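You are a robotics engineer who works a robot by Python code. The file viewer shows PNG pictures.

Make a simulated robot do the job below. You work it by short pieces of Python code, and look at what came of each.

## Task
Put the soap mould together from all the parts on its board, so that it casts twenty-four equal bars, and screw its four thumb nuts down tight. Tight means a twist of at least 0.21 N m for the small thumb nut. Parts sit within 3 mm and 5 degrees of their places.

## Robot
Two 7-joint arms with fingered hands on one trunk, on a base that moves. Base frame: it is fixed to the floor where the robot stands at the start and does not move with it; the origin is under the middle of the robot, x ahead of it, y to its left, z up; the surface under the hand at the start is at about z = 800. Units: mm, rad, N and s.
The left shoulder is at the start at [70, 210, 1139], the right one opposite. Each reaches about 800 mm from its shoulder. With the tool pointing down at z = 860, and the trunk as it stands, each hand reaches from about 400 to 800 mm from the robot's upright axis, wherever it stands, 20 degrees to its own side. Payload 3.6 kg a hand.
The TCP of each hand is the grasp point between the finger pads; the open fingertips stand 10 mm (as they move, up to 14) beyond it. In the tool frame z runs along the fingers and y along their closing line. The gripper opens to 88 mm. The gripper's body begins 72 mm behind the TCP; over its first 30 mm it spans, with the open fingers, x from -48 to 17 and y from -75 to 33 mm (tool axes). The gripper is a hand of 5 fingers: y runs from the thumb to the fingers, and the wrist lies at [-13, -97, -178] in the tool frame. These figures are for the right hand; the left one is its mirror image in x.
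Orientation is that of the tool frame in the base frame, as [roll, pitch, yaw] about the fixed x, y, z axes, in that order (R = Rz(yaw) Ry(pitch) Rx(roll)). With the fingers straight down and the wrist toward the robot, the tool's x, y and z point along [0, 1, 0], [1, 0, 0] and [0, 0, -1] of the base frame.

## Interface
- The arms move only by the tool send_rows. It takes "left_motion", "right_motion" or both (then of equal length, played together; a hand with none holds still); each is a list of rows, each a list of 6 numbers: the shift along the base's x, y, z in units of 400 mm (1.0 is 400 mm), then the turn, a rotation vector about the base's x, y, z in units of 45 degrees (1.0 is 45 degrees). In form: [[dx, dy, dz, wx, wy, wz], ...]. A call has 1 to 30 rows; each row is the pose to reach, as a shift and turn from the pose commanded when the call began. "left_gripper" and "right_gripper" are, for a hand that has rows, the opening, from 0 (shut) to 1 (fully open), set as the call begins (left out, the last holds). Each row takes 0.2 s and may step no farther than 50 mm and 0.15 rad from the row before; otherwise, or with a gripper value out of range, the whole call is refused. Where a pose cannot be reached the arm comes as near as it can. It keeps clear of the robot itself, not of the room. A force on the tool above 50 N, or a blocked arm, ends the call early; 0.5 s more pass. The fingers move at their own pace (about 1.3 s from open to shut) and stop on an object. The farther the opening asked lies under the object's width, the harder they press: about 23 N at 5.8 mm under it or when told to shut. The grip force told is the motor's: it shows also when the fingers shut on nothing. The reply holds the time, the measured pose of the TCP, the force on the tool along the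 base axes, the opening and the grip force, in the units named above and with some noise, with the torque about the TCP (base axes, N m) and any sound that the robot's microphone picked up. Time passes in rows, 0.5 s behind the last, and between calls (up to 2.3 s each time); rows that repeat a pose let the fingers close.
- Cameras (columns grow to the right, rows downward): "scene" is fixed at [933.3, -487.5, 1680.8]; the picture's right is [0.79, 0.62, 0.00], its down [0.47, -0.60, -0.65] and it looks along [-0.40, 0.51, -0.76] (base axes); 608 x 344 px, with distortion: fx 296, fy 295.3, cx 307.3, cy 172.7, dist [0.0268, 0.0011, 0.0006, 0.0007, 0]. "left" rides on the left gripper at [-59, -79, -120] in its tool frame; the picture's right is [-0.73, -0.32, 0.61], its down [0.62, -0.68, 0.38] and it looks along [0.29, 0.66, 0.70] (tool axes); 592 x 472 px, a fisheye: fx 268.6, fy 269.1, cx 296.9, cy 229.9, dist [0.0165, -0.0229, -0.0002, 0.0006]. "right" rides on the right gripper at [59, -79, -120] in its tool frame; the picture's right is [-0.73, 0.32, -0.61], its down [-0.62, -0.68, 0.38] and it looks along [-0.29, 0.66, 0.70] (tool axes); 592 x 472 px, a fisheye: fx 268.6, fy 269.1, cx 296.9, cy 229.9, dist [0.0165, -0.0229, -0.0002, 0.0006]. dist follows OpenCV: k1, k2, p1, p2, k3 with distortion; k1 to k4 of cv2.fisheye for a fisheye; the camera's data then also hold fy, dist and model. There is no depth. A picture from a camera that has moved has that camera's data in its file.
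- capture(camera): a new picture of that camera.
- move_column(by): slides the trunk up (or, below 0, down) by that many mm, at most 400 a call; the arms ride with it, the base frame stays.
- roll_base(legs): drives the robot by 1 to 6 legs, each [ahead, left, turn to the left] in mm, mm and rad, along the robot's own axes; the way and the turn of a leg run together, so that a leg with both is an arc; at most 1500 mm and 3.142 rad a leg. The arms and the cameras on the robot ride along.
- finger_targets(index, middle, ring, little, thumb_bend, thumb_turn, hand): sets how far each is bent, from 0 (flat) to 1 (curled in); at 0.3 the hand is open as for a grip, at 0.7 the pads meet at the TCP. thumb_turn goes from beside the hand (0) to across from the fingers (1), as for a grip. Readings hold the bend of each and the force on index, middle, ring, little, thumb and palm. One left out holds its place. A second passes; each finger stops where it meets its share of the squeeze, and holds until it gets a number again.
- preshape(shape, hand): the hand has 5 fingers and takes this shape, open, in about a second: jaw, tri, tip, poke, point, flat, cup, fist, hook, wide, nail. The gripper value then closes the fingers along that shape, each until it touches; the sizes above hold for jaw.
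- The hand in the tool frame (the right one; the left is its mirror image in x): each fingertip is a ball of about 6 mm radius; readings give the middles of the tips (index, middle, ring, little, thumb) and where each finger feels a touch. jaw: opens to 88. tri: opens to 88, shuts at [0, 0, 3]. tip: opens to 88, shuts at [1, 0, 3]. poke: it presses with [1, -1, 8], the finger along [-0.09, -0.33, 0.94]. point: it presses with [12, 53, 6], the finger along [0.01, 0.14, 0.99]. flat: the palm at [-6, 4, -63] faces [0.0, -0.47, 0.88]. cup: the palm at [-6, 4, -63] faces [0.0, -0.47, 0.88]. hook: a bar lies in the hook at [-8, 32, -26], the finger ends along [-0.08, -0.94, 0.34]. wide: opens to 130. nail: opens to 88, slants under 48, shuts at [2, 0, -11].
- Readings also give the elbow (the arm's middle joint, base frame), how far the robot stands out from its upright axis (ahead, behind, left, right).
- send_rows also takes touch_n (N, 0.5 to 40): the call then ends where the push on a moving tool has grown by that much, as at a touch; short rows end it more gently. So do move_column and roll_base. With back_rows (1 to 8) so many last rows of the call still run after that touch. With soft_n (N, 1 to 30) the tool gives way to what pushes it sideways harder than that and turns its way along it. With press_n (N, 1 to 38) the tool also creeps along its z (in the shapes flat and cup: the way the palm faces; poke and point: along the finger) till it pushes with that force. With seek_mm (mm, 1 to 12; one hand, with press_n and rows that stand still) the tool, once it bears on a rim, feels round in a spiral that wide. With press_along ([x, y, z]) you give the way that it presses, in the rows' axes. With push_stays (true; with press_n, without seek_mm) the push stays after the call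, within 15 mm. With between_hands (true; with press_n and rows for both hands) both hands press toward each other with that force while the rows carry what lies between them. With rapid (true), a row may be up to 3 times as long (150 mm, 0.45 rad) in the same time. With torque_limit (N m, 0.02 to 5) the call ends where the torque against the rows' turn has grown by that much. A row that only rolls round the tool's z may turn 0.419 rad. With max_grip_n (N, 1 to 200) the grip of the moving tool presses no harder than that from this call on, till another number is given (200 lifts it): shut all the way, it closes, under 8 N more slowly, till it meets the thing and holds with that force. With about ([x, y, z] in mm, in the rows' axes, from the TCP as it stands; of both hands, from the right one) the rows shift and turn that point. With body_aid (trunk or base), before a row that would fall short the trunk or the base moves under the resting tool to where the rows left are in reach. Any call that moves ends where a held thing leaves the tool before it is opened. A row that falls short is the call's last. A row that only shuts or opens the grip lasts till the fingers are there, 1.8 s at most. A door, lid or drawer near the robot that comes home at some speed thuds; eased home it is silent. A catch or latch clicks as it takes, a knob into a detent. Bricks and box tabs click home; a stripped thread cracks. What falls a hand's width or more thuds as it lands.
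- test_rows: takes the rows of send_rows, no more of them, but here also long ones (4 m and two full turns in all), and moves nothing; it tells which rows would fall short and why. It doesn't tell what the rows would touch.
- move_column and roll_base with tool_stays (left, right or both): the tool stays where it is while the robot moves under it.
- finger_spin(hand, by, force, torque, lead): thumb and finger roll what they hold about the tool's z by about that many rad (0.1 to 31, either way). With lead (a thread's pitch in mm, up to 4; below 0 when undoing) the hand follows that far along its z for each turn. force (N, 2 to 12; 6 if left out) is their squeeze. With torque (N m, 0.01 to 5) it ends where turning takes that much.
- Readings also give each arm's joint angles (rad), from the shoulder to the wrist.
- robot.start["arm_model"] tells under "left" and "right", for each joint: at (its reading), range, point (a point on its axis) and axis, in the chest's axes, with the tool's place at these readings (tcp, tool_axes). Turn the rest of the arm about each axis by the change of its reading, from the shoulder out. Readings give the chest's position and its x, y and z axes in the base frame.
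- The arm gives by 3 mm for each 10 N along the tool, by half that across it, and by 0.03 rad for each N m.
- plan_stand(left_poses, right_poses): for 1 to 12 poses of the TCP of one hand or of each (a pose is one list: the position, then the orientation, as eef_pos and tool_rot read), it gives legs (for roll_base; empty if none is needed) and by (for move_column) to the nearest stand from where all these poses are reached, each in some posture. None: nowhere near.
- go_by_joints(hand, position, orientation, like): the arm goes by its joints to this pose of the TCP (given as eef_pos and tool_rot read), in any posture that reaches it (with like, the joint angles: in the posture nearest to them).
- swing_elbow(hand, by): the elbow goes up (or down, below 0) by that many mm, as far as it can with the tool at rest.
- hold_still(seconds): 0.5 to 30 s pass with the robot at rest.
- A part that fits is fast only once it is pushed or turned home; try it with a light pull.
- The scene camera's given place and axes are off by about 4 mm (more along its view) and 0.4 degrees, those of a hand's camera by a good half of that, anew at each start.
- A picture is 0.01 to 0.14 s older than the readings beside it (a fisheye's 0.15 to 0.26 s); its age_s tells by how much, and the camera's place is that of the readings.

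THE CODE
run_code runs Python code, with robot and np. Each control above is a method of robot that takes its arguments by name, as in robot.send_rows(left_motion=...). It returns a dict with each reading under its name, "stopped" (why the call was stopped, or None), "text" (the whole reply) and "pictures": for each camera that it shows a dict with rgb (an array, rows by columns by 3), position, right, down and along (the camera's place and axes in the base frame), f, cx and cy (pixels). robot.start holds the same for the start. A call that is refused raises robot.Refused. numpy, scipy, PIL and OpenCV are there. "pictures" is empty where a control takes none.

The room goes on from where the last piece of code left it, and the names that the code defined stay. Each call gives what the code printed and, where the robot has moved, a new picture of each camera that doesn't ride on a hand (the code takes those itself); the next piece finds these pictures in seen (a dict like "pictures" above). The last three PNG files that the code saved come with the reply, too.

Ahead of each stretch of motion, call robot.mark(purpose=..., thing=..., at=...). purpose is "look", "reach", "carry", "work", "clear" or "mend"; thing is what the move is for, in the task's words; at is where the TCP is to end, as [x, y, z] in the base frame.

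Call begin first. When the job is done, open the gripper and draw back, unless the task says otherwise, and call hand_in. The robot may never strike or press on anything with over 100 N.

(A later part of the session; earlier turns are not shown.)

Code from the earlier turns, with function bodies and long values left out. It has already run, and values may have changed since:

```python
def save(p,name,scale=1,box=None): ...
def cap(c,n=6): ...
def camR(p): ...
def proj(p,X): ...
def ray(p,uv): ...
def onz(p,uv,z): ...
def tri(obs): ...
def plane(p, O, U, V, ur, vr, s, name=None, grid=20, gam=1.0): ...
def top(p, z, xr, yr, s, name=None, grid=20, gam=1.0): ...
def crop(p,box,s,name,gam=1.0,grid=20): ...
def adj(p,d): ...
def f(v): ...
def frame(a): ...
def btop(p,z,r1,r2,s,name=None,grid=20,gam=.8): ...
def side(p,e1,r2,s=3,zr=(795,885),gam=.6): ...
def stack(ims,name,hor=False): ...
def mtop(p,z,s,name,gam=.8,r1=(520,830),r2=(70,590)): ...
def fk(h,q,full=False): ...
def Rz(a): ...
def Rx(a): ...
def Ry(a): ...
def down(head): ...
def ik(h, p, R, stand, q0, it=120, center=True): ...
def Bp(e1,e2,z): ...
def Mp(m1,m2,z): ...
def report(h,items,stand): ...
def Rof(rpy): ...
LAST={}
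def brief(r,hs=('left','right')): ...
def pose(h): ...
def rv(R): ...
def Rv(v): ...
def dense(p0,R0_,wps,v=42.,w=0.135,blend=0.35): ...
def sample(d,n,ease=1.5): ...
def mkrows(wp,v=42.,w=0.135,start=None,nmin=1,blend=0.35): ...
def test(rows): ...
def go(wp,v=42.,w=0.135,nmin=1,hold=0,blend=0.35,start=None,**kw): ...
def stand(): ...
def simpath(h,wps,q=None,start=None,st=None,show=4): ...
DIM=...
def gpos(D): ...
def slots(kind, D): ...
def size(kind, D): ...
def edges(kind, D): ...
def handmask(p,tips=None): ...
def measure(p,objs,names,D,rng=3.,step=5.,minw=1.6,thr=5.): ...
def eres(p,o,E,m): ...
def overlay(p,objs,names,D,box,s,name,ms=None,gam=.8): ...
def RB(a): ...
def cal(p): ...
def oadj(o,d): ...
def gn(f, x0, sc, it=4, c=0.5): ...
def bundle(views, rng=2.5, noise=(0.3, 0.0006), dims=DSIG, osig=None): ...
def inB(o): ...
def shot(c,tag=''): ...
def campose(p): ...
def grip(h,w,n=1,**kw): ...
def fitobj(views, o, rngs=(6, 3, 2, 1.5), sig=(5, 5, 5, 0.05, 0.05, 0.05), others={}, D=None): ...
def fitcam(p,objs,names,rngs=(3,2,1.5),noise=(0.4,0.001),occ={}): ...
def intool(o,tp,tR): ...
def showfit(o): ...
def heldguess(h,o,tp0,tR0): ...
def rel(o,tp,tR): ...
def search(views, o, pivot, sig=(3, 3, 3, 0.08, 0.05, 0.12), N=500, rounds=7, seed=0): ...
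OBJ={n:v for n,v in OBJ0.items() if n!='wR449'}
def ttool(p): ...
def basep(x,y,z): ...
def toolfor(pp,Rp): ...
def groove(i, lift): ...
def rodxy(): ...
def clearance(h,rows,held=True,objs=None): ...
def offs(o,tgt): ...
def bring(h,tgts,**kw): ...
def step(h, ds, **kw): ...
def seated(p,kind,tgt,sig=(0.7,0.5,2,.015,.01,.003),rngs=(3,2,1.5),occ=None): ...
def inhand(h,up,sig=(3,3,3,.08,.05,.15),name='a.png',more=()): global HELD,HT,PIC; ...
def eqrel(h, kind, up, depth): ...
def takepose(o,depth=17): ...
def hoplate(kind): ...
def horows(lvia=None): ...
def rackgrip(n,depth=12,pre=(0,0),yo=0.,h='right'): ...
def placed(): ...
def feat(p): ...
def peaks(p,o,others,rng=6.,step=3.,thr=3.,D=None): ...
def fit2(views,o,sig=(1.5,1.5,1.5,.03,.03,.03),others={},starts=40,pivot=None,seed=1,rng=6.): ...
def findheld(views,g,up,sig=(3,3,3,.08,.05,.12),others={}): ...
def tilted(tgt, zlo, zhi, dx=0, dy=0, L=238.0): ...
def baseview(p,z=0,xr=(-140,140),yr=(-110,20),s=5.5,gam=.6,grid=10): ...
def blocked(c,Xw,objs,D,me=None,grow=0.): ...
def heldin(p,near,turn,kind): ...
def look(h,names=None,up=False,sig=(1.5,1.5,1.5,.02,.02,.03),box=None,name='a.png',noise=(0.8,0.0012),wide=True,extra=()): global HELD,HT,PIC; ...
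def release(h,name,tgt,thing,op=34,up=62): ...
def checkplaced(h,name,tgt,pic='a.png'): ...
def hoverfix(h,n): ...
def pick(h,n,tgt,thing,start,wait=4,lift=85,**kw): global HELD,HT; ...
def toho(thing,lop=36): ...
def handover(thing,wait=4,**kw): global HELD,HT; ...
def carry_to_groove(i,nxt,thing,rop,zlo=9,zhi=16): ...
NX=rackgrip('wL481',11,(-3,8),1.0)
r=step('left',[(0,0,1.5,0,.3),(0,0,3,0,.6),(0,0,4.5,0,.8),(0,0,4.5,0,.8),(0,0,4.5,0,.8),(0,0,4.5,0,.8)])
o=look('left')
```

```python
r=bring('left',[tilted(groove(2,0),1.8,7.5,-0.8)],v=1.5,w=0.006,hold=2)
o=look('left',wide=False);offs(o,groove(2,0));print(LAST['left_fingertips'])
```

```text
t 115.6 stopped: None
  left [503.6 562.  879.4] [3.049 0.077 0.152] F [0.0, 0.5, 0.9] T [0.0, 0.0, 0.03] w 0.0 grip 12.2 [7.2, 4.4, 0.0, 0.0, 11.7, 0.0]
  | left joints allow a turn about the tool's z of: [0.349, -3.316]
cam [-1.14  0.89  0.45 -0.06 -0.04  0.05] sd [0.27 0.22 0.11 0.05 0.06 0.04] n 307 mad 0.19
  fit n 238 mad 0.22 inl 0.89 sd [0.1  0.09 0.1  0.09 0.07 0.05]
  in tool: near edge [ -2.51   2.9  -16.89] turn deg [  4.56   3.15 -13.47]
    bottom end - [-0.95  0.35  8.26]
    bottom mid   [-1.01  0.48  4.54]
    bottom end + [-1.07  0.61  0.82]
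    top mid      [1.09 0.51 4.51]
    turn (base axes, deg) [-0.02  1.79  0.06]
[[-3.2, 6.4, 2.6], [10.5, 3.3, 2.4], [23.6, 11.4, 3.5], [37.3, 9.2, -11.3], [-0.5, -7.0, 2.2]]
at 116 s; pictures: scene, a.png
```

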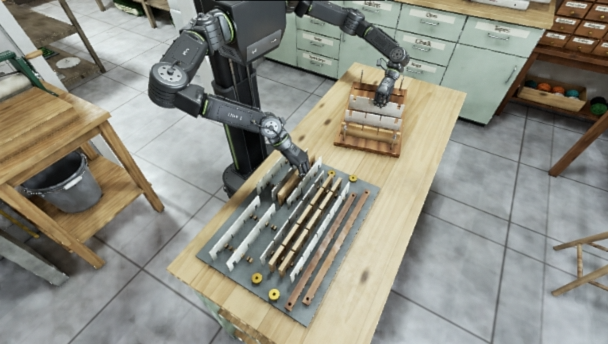

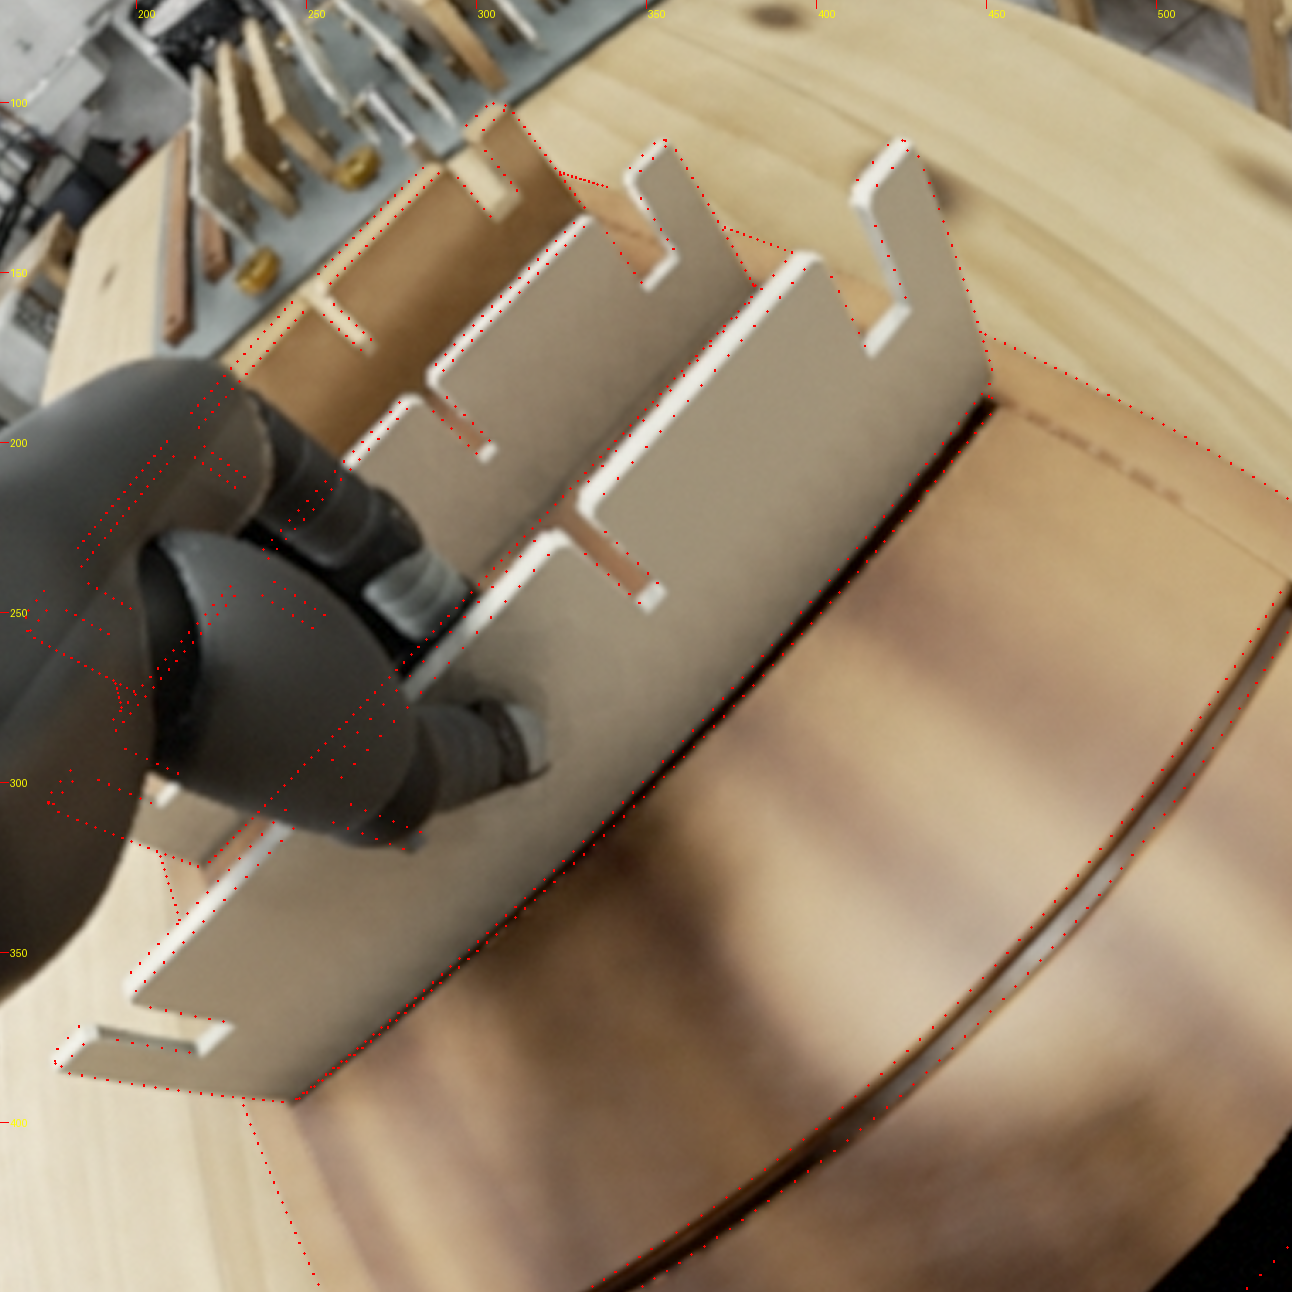

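```python
r=step('left',[(0,-.4,-.5),(0,-.5,-1.5),(0,-.6,-2.7),(0,-.6,-3.8),(0,-.6,-4.5),(0,-.6,-4.5),(0,-.6,-4.5)])
o=look('left',wide=False);offs(o,groove(2,0));print(LAST['left_fingertips'])
```

```text
t 117.1 stopped: None
  left [503.8 561.  876.3] [3.049 0.077 0.152] F [0.0, -0.6, -0.4] T [-0.01, -0.01, 0.01] w 0.0 grip 11.3 [7.2, 4.5, 0.1, 0.1, 11.7, 0.0]
  | left joints allow a turn about the tool's z of: [0.349, -3.491]
   F in mould axes [-0.23 -0.56 -0.4 ] [-0.01 -0.01  0.01]
cam [ 0.27  0.07 -0.36 -0.03 -0.01  0.  ] sd [0.26 0.21 0.11 0.05 0.06 0.04] n 301 mad 0.16
  fit n 209 mad 0.16 inl 0.92 sd [0.1  0.08 0.1  0.1  0.06 0.06]
  in tool: near edge [ -2.6    2.88 -16.94] turn deg [  4.47   3.18 -13.5 ]
    bottom end - [-0.9  -0.34  4.48]
    bottom mid   [-0.96 -0.16  0.8 ]
    bottom end + [-1.01  0.02 -2.87]
    top mid      [ 1.11 -0.1   0.77]
    turn (base axes, deg) [-0.05  1.77  0.09]
[[-3.2, 6.4, 2.6], [10.5, 3.3, 2.4], [23.6, 11.4, 3.5], [37.3, 9.2, -11.3], [-0.2, -6.7, 2.4]]
at 117 s; pictures: scene, a.png
```

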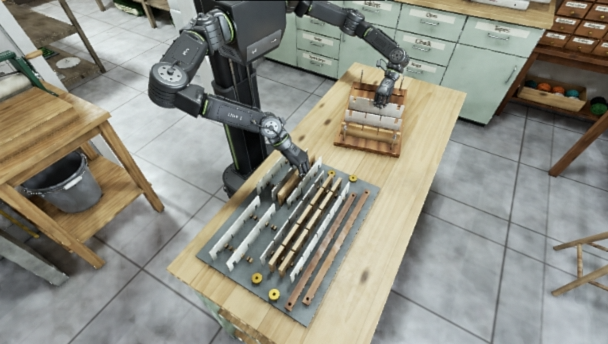

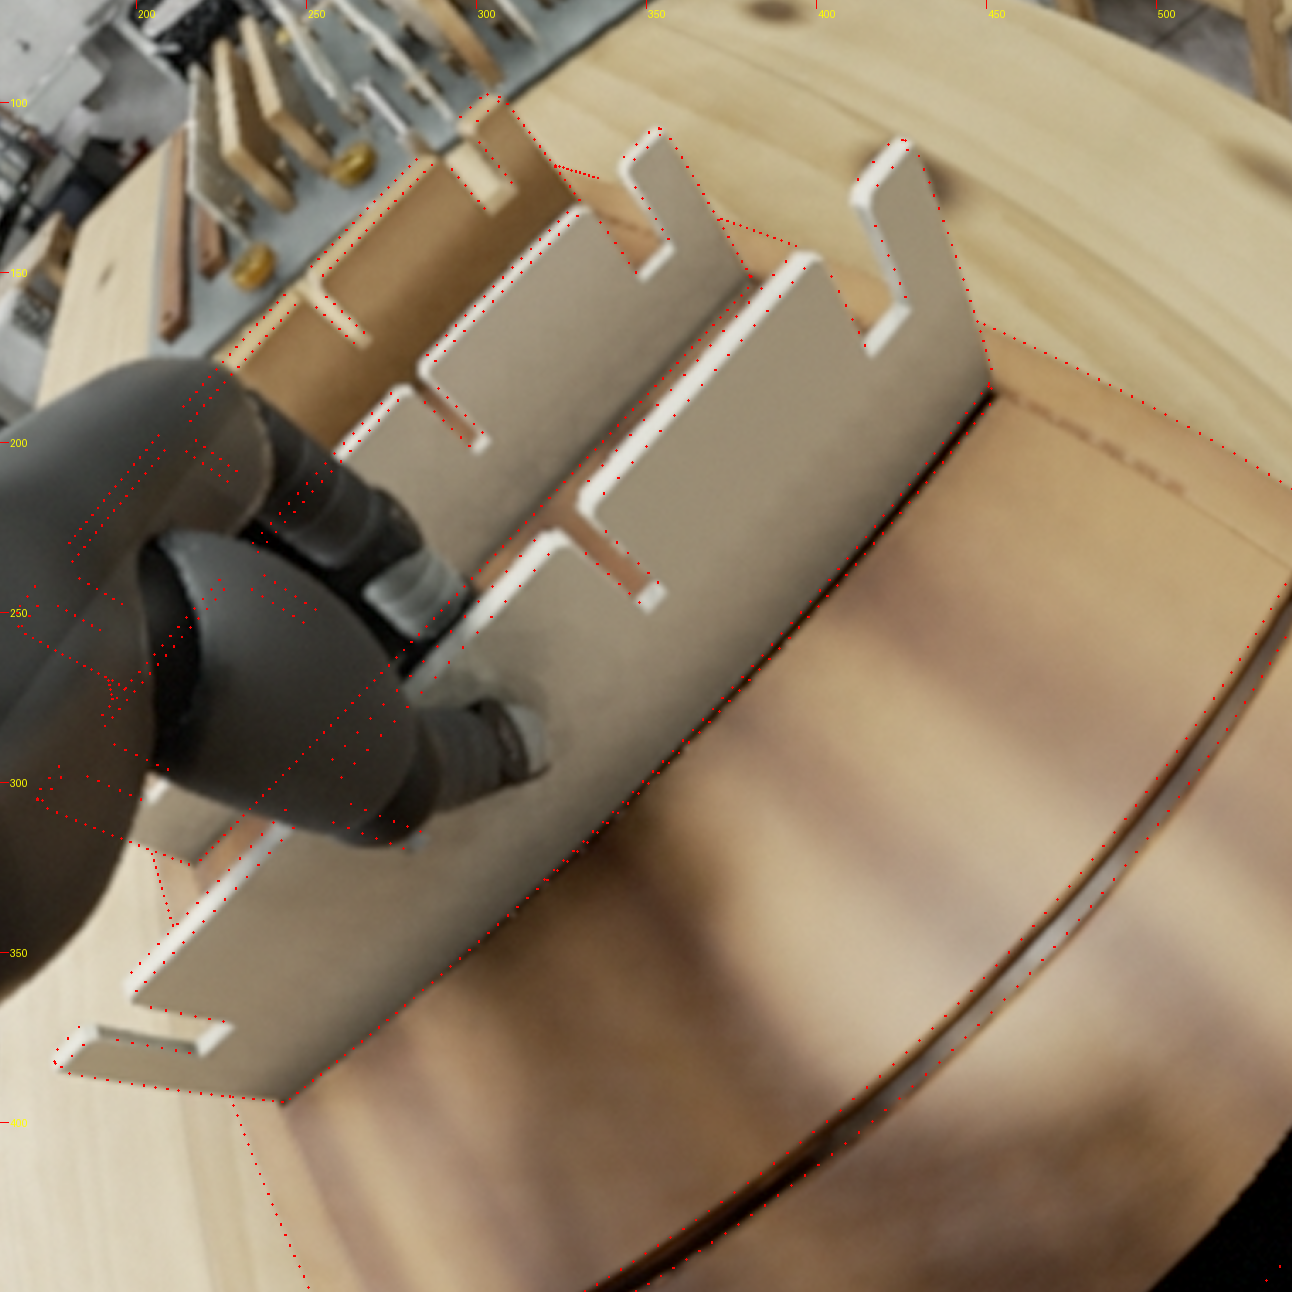

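```python
r=bring('left',[tilted(groove(2,0),-5,1.5,0.3,-.1),tilted(groove(2,0),-8.5,-3,0.4,-.1),tilted(groove(2,0),-13,-13,0.2,-.1)],v=1.6,w=0.008,touch_n=5,hold=1)
o=look('left',wide=False);offs(o,groove(2,-11.2))
```

```text
t 119.7 stopped: None
  left [504.2 559.2 862.1] [3.058 0.048 0.151] F [1.3, 0.5, 2.3] T [0.01, 0.02, 0.01] w 0.0 grip 12.6 [7.6, 4.6, 0.0, 0.1, 12.4, 0.0]
  | left joints allow a turn about the tool's z of: [0.349, -3.491]
cam [ 0.24  0.42 -0.55 -0.07  0.01  0.06] sd [0.24 0.2  0.1  0.04 0.05 0.04] n 338 mad 0.21
  fit n 154 mad 0.14 inl 0.88 sd [0.09 0.09 0.13 0.27 0.07 0.06]
  in tool: near edge [ -2.72   2.84 -17.5 ] turn deg [  4.3    3.3  -13.55]
    bottom end - [-0.41 -1.   -0.29]
    bottom mid   [-0.41 -0.72 -0.09]
    bottom end + [-0.41 -0.45  0.12]
    top mid      [-0.53 -0.69 -0.09]
    turn (base axes, deg) [-0.03 -0.1   0.13]
at 120 s; pictures: scene, a.png
```

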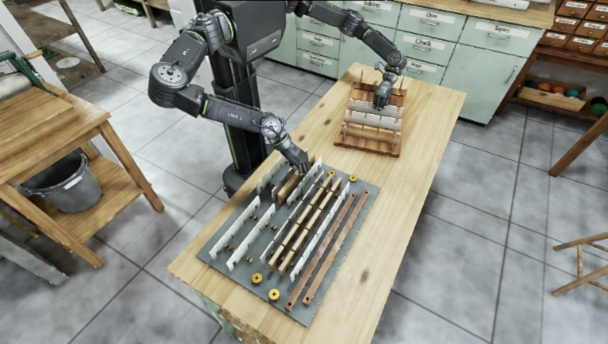

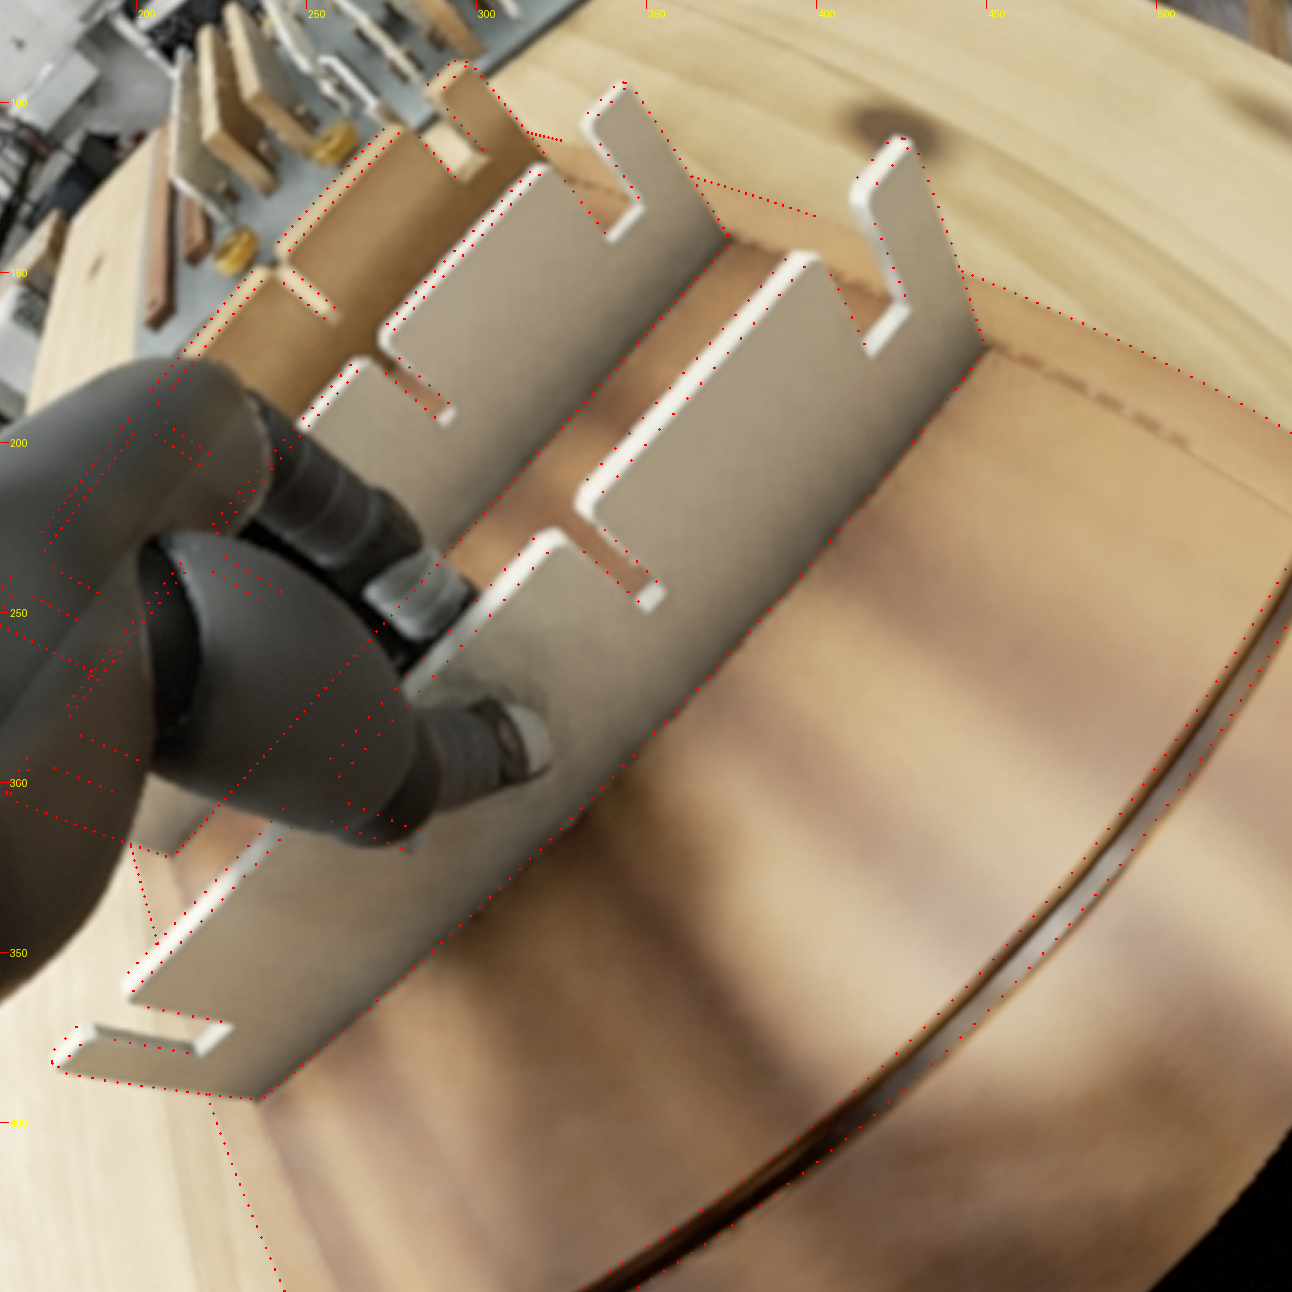

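```python
release('left','T2',groove(2,-11.2),'tall cross divider');print(LAST['left_shape'],LAST['left_fingertips'])
checkplaced('left','T2',groove(2,-11.2),'b.png')
p=hoverfix('right','wL481')
if pick('right','wL481',NX,'end wall of the soap mould',ttool(p),wait=6): o=inhand('right',True)
```

```text
t 123.1 stopped: None
  left [503.6 559.9 924.1] [3.062 0.046 0.153] F [0.1, 0.3, -0.3] T [0.04, -0.04, 0.01] w 32.7 grip 0.0 [0.0, 0.0, 0.0, 0.0, 0.0, 0.0]
  | left joints allow a turn about the tool's z of: [0.349, -3.316]
jaw [[-4.9, 23.6, 3.0], [10.3, 22.6, 2.4], [23.5, 23.9, -1.0], [36.2, 24.9, -9.4], [1.0, -23.2, 3.2]]
cam [ 1.38  0.79  1.22 -0.01 -0.01  0.02] sd [0.35 0.3  0.15 0.06 0.07 0.05] n 301 mad 0.16
  fit n 179 mad 0.16 inl 0.85 sd [0.09 0.25 0.25 0.3  0.1  0.06]
    bottom end - [-0.21 -0.74 -0.76]
    bottom mid   [-0.21 -0.47 -0.33]
    bottom end + [-0.21 -0.2   0.1 ]
    top mid      [-0.45 -0.21 -0.33]
    turn (base axes, deg) [-0.22 -0.21  0.13]
cam [-1.34  0.6   0.67 -0.02  0.09  0.01] sd [0.18 0.16 0.08 0.03 0.04 0.02] n 918 mad 0.16
t 125.3 stopped: stopped in row 5 (right hand): the force on the tool changed by as much as was asked; the commanded pose now lies on the row's line, as far along as the tool got
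  right [481.8  42.9 866.5] [-3.091 -0.001  1.855] F [0.1, 0.9, 1.2] T [0.0, -0.04, 0.0] w 19.2 grip 0.1 [0.0, 1.1, 0.1, 0.1, 0.0, 0.0]
  | right joints allow a turn about the tool's z of: [2.269, -0.175]
  | stopped in row 5 (right hand): the force on the tool changed by as much as was asked; the commanded pose now lies on the row's line, as far along as the tool got
at 125 s; pictures: scene, b.png
```

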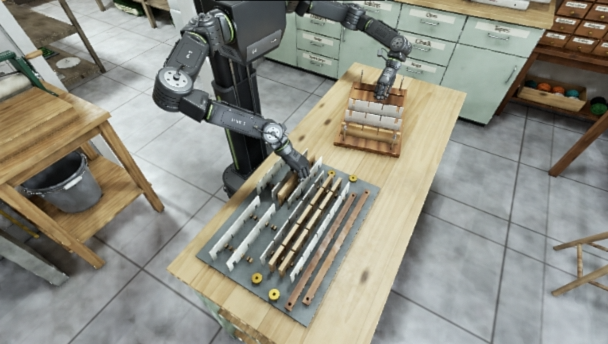

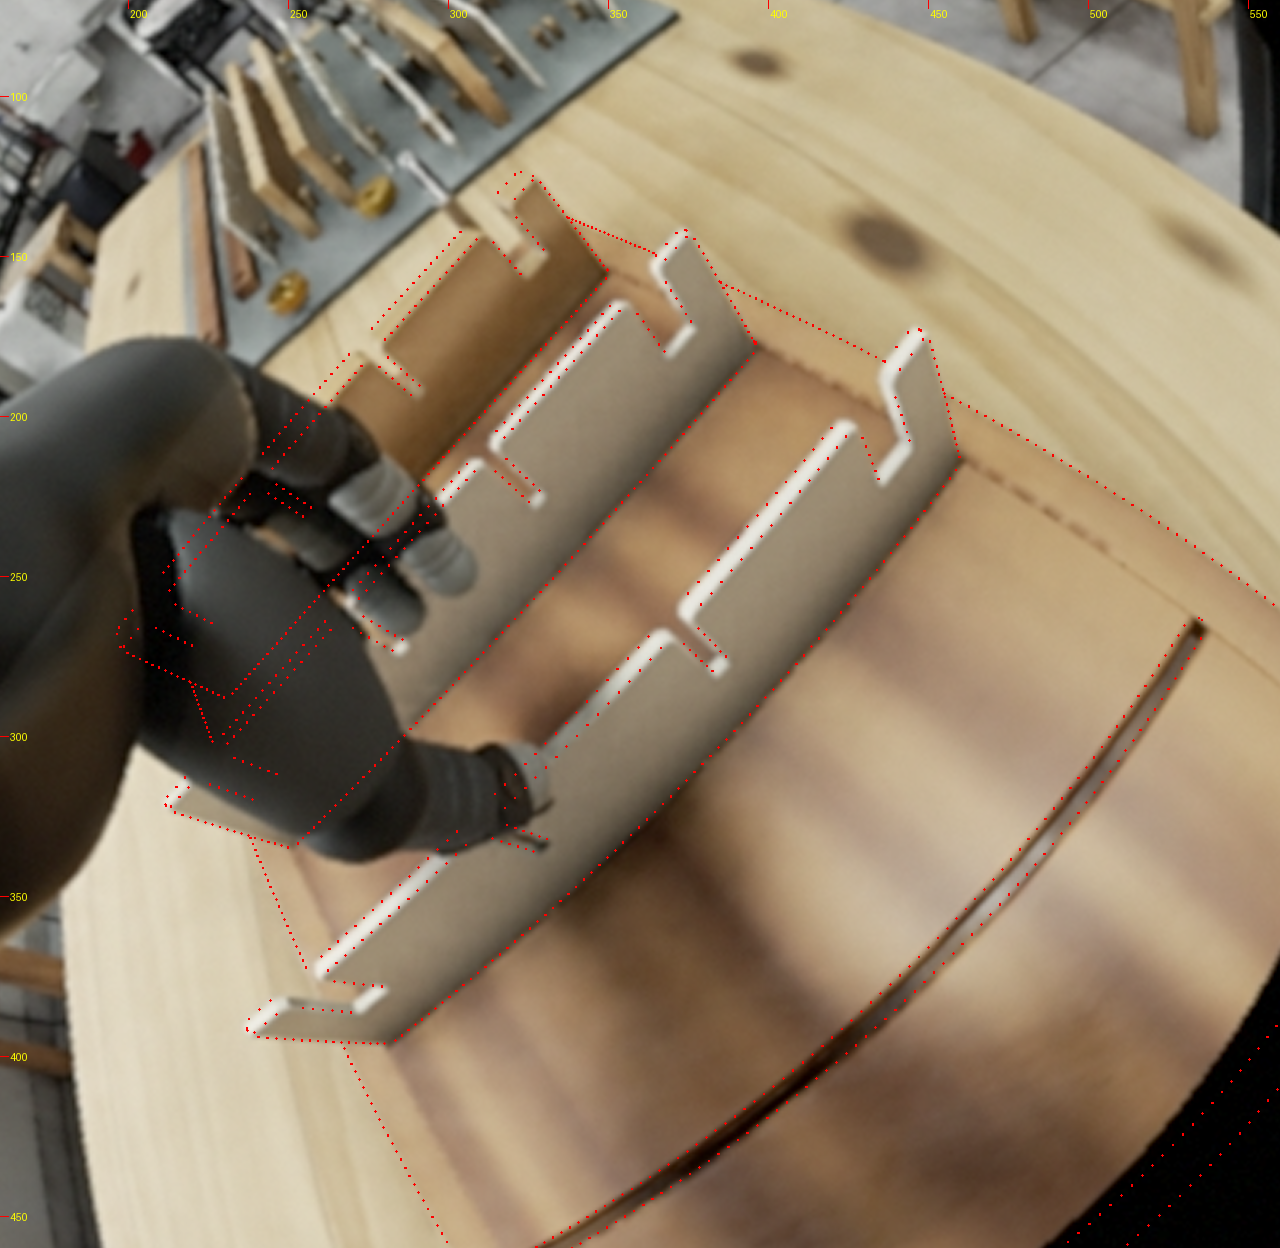

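```python
r=grip('right',0,n=6)
HELD=OBJ.pop('wL481');HT=pose('right')
if r['right_finger forces'][4]>5:
    p,R=pose('right');robot.mark(purpose='carry',thing='end wall of the soap mould',at=[490,332,1085])
    r=go({'right':[(p+[0,0,85],None)]},v=25);print(r['right_fingertips'])
    o=inhand('right',True)
```

```text
t 128.1 stopped: None
  right [481.4  43.4 866.4] [-3.087 -0.002  1.86 ] F [-1.0, 0.3, 0.1] T [0.01, 0.03, 0.09] w 5.3 grip 23.2 [12.8, 6.9, 5.0, 0.3, 23.1, 0.1]
  | right joints allow a turn about the tool's z of: [2.269, -0.175]
  tips [[0.7, 10.2, 3.4], [-8.8, 9.3, 3.4], [-23.0, 7.4, 1.0], [-35.6, 6.0, -10.7], [0.4, -9.5, 1.9]]
t 129.6 stopped: None
  right [482.5  44.2 951.5] [-3.09   0.001  1.856] F [-0.8, 0.8, -0.2] T [0.02, -0.03, 0.0] w 4.4 grip 22.7 [14.5, 5.8, 2.5, 0.0, 21.8, 0.0]
  | right joints allow a turn about the tool's z of: [1.92, -1.745]
[[0.7, 10.2, 3.4], [-8.8, 9.3, 3.4], [-22.9, 5.0, 0.2], [-35.6, 6.0, -10.7], [1.0, -8.4, 2.1]]
  fit n 262 mad 0.11 inl 0.87 sd [0.13 0.09 0.12 0.08 0.09 0.06]
  scores [np.float64(0.78), np.float64(0.29)]
  in tool: near edge [ 0.03  2.46 -9.02] turn deg [ 0.91 -2.63 14.13]
at 130 s; pictures: scene, a.png
```

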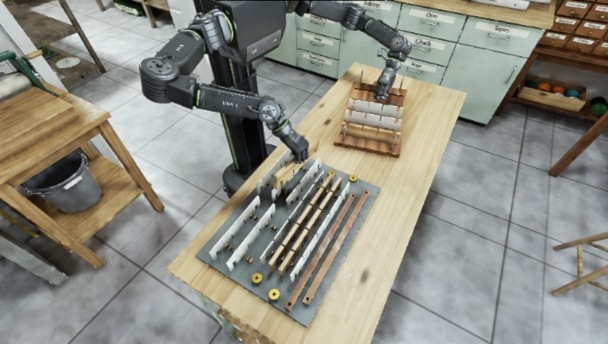

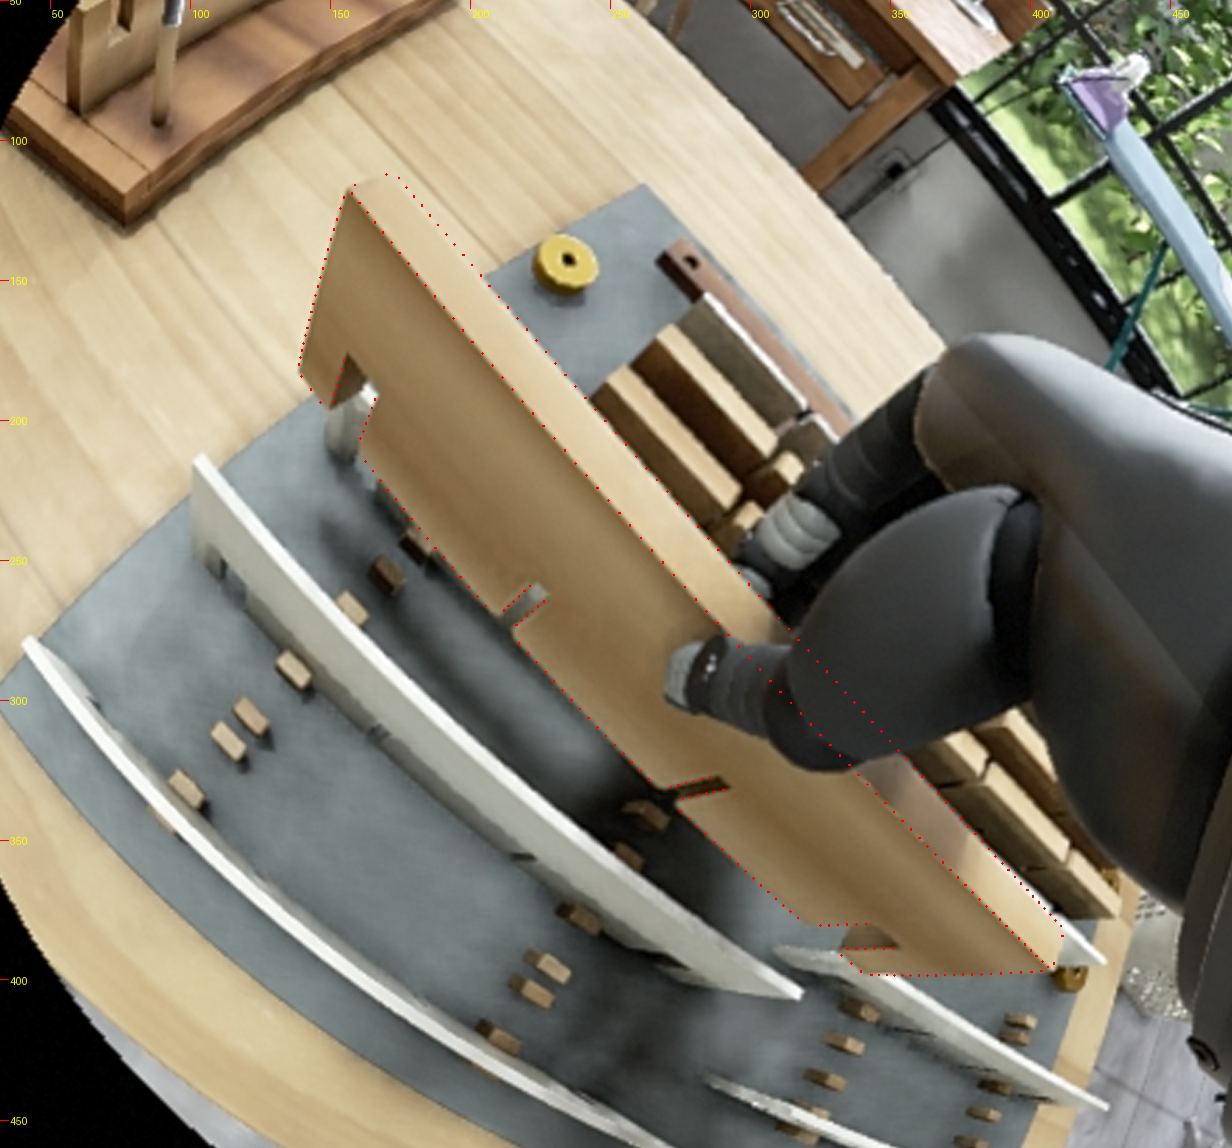

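```python
for yaw in (-68,-78,-84):
    for g in (3,4):
        for q0 in ([0.967,0.838,-1.086,1.208,1.96,-1.241,-1.349],[1.569,0.642,-2.149,1.164,-0.367,0.834,1.543]):
            q,e,m,el=ik('left',basep(0,gpos(DIM)[g],42),down(yaw)@Rx(-4),stand(),q0);print(yaw,g,q,round(e,1),round(m,2))
toho('end wall of the soap mould',40);print(takepose(HELD))
```

```text
-68 3 [ 0.83  1.11 -1.1   1.41  1.98 -0.96 -1.22] 0.0 0.45
-68 3 [ 1.24  1.14 -1.69  1.41 -0.86  0.8   1.79] 0.0 0.61
-68 4 [ 0.74  1.23 -1.03  1.32  2.14 -1.06 -1.46] 0.0 0.36
-68 4 [ 1.2   1.27 -1.68  1.32 -0.74  0.94  1.56] 0.0 0.48
-78 3 [ 0.98  1.07 -1.27  1.31  2.1  -1.07 -1.43] 0.0 0.35
-78 3 [ 1.27  1.08 -1.71  1.31 -0.8   0.95  1.61] 0.0 0.46
-78 4 [ 0.96  1.19 -1.3   1.21  2.24 -1.16 -1.65] 0.0 0.25
-78 4 [ 1.26  1.2  -1.74  1.21 -0.7   1.08  1.4 ] 0.0 0.33
-84 3 [ 1.07  1.04 -1.4   1.25  2.18 -1.12 -1.55] 0.0 0.29
-84 3 [ 1.3   1.04 -1.75  1.25 -0.76  1.03  1.5 ] 0.0 0.38
-84 4 [ 1.09  1.16 -1.47  1.15  2.31 -1.22 -1.77] 0.0 0.19
-84 4 [ 1.31  1.15 -1.81  1.15 -0.67  1.16  1.3 ] 0.0 0.26
every row is in reach
clearance [27, 33, 40, 48, 55, 60, 63, 64, 65, 73, 90, 67, 45, 40, 50, 56, 55]
t 133.7 stopped: None
  left [ 489.7  443.1 1084.9] [-1.135  1.568 -2.689] F [-0.1, -0.1, 0.4] T [-0.01, -0.02, -0.01] w 38.8 grip 0.0 [0.1, 0.0, 0.1, 0.1, 0.0, 0.0]
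  right [ 487.2  332.5 1084. ] [ 0.995 -1.488 -2.585] F [-0.8, 0.1, -1.3] T [-0.02, 0.01, 0.03] w 4.4 grip 23.1 [14.0, 6.9, 3.6, 0.0, 23.2, 0.0]
  | left joints allow a turn about the tool's z of: [1.571, -2.269]
  | right joints allow a turn about the tool's z of: [2.618, -1.745]
[[0.7, 10.2, 3.4], [-8.8, 9.3, 3.4], [-23.1, 6.0, 0.1], [-35.6, 6.0, -10.7], [-0.6, -8.7, 2.3]]
  fit n 262 mad 0.34 inl 0.73 sd [0.13 0.09 0.13 0.1  0.1  0.06]
  scores [np.float64(0.61), np.float64(0.6)]
  in tool: near edge [ 0.23  2.05 -8.26] turn deg [ 0.81 -5.35 12.45]
(array([ 489.01,  375.22, 1080.97]), array([[ 0.02,  1.  ,  0.02],
       [-0.05,  0.02, -1.  ],
       [-1.  ,  0.02,  0.05]]))
at 134 s; pictures: scene, a.png
```

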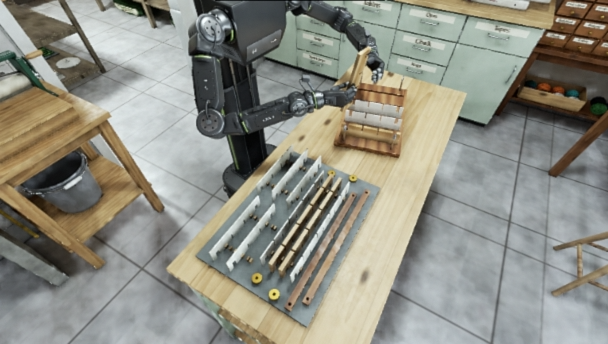

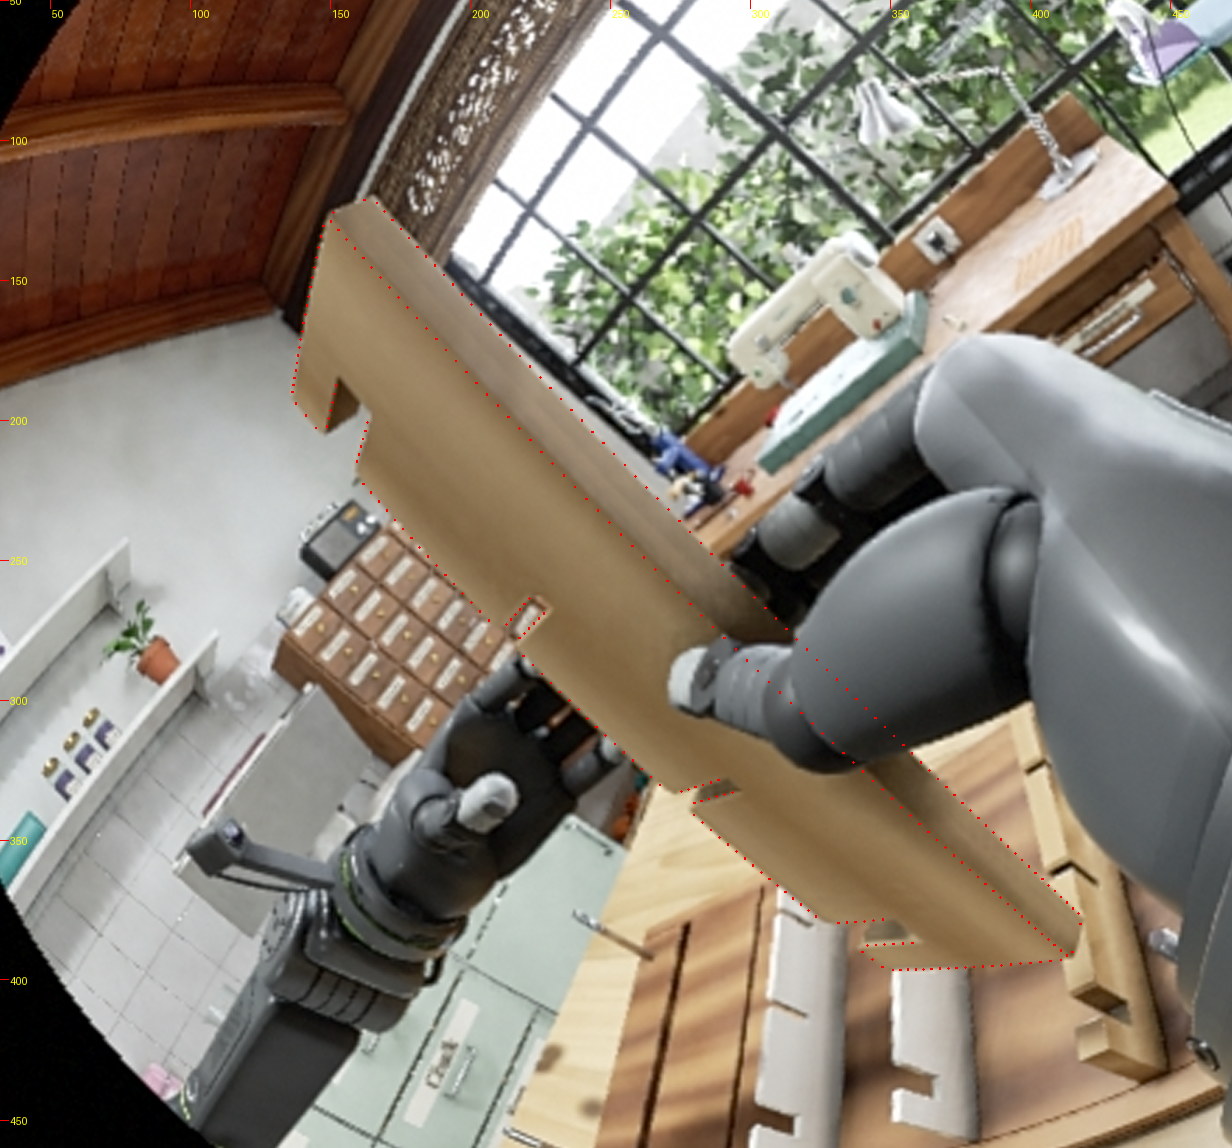

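```python
def freeze(h,**kw):
    r=robot.finger_targets(hand=h,**kw);brief(r,[h]);print('  tips',r[h+'_fingertips'],r[h+'_bend']);return r
def handover(thing,wait=4,fz=dict(ring=0.62,little=0.6),**kw):
    global HELD,HT
    p,R=takepose(HELD);zd=HELD['R'][:,2]
    robot.mark(purpose='reach',thing=thing,at=list(p))
    r=go({'left':[(p-zd*30,R),(p,R)]},v=22)
    r=grip('left',0,n=wait,**kw)
    if r['left_finger forces'][4]<8: print('weak grip');return False
    r=freeze('left',**fz)
    if r['left_finger forces'][4]<8: print('weak grip');return False
    HT=(p,R);q,Q=pose('right')
    robot.mark(purpose='clear',thing=thing,at=list(q+zd*60))
    rows={'right_motion':[[0]*6]*2+[list(np.r_[zd*d/400,0,0,0]) for d in (8,25,45,60)]}
    r=robot.send_rows(**rows,right_gripper=24/88 if HELD['kind'][1]=='n' else 32/88);brief(r);print(r['left_fingertips'])
    return True
if handover('end wall of the soap mould',wait=5,fz=dict(little=0.58),max_grip_n=200): o=inhand('left',False,sig=(2,2,2,.08,.05,.1))
```

```text
t 135.2 stopped: None
  left [ 487.1  375.8 1078.2] [ 0.558  1.521 -0.995] F [0.1, -0.2, -0.5] T [0.05, 0.03, 0.01] w 38.8 grip 0.1 [0.0, 0.0, 0.0, 0.0, 0.1, 0.0]
  | left joints allow a turn about the tool's z of: [1.571, -2.443]
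t 137.3 stopped: None
  left [ 487.1  375.9 1078.1] [ 0.587  1.52  -0.966] F [0.5, 0.3, 0.1] T [0.01, -0.1, 0.03] w 4.1 grip 23.3 [12.2, 5.2, 4.2, 0.1, 21.2, 0.1]
  | left joints allow a turn about the tool's z of: [1.571, -2.443]
  tips [[-3.6, 8.9, 4.2], [9.0, 8.1, 2.8], [23.4, 4.8, 1.3], [35.9, 5.1, -10.0], [-1.2, -10.4, 1.8]]
t 138.2 stopped: None
  left [ 487.2  375.9 1078.1] [ 0.587  1.52  -0.966] F [0.3, 0.0, -0.4] T [0.0, -0.07, 0.03] w 4.7 grip 22.5 [13.5, 4.9, 4.1, 0.0, 22.3, 0.0]
  tips [[-5.6, 8.4, 2.0], [8.6, 6.9, 3.1], [23.4, 4.8, 1.3], [35.4, 20.1, -10.2], [-1.2, -10.4, 1.8]] [0.67, 0.69, 0.7, 0.58, 0.66, 1.0]
t 141.0 stopped: None
  left [ 487.   375.7 1077.9] [ 0.654  1.521 -0.897] F [-0.1, 0.4, 1.0] T [0.04, 0.01, 0.01] w 4.7 grip 22.4 [14.1, 4.6, 3.7, 0.0, 22.3, 0.0]
  right [ 487.6  273.3 1087.3] [ 0.876 -1.489 -2.469] F [0.5, -1.0, -0.1] T [0.02, 0.03, 0.04] w 32.8 grip 0.1 [0.0, 0.1, 0.0, 0.1, 0.0, 0.1]
  | right joints allow a turn about the tool's z of: [2.443, -1.745]
[[-4.8, 9.6, 3.5], [8.6, 6.9, 3.1], [24.8, 3.7, 0.8], [35.7, 21.9, -9.8], [-1.4, -9.8, 1.7]]
  fit n 233 mad 0.27 inl 0.84 sd [0.09 0.08 0.11 0.09 0.07 0.05]
  scores [np.float64(0.67), np.float64(0.64)]
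  in tool: near edge [ -3.09   0.76 -14.32] turn deg [  0.52   2.56 -12.35]
at 141 s; pictures: scene, a.png
```

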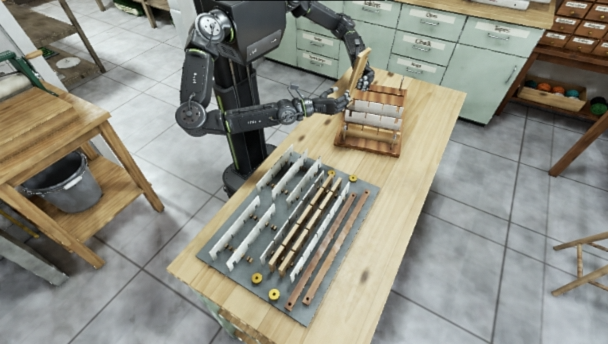

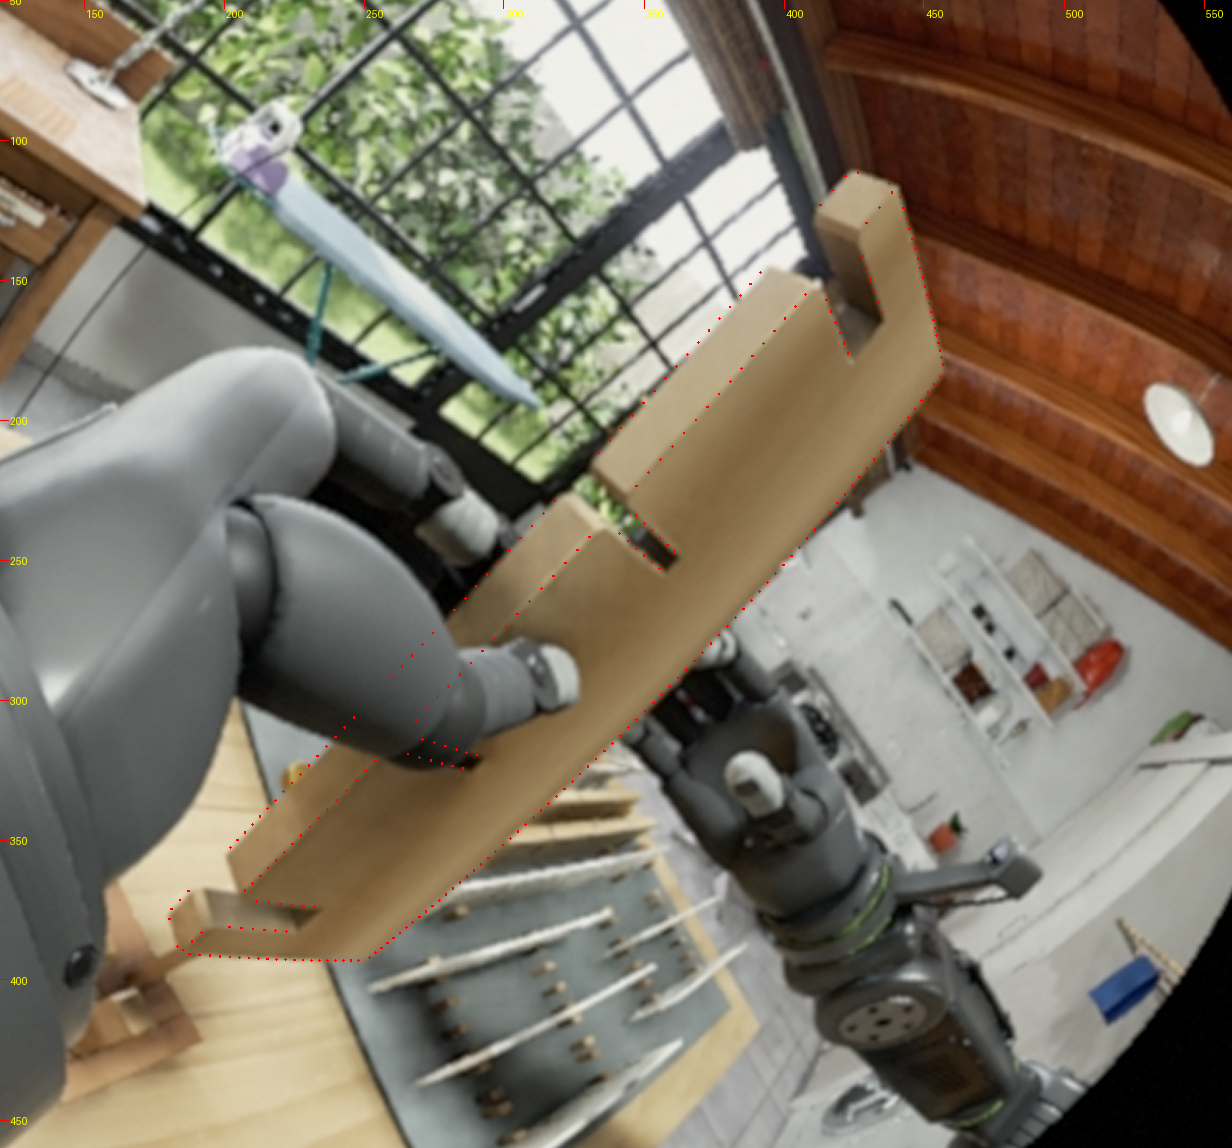

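```python
NX=rackgrip('tL449',14,(7,15),-0.5)
if carry_to_groove(4,NX,'end wall of the soap mould',24,10,17):
    o=look('left',sig=(2,2,2,.05,.05,.06));offs(o,groove(4,0))
```

```text
right hand would fall short: row 10, 11, 12, 13, 14, 15, 16, 17, 18, 19 (row 10: joint 3 at its end (1 is at the shoulder); short by 7.0 mm and 0.035 rad; another posture of the arm reaches the last pose; with body_aid the robot looks for a place from which the rows are in reach)
clearance [49, 54, 60, 48, 38, 43, 34, 25, 33, 51, 71, 88, 89, 69, 53, 35, 31, 20, 10]
at 141 s; pictures: scene
```

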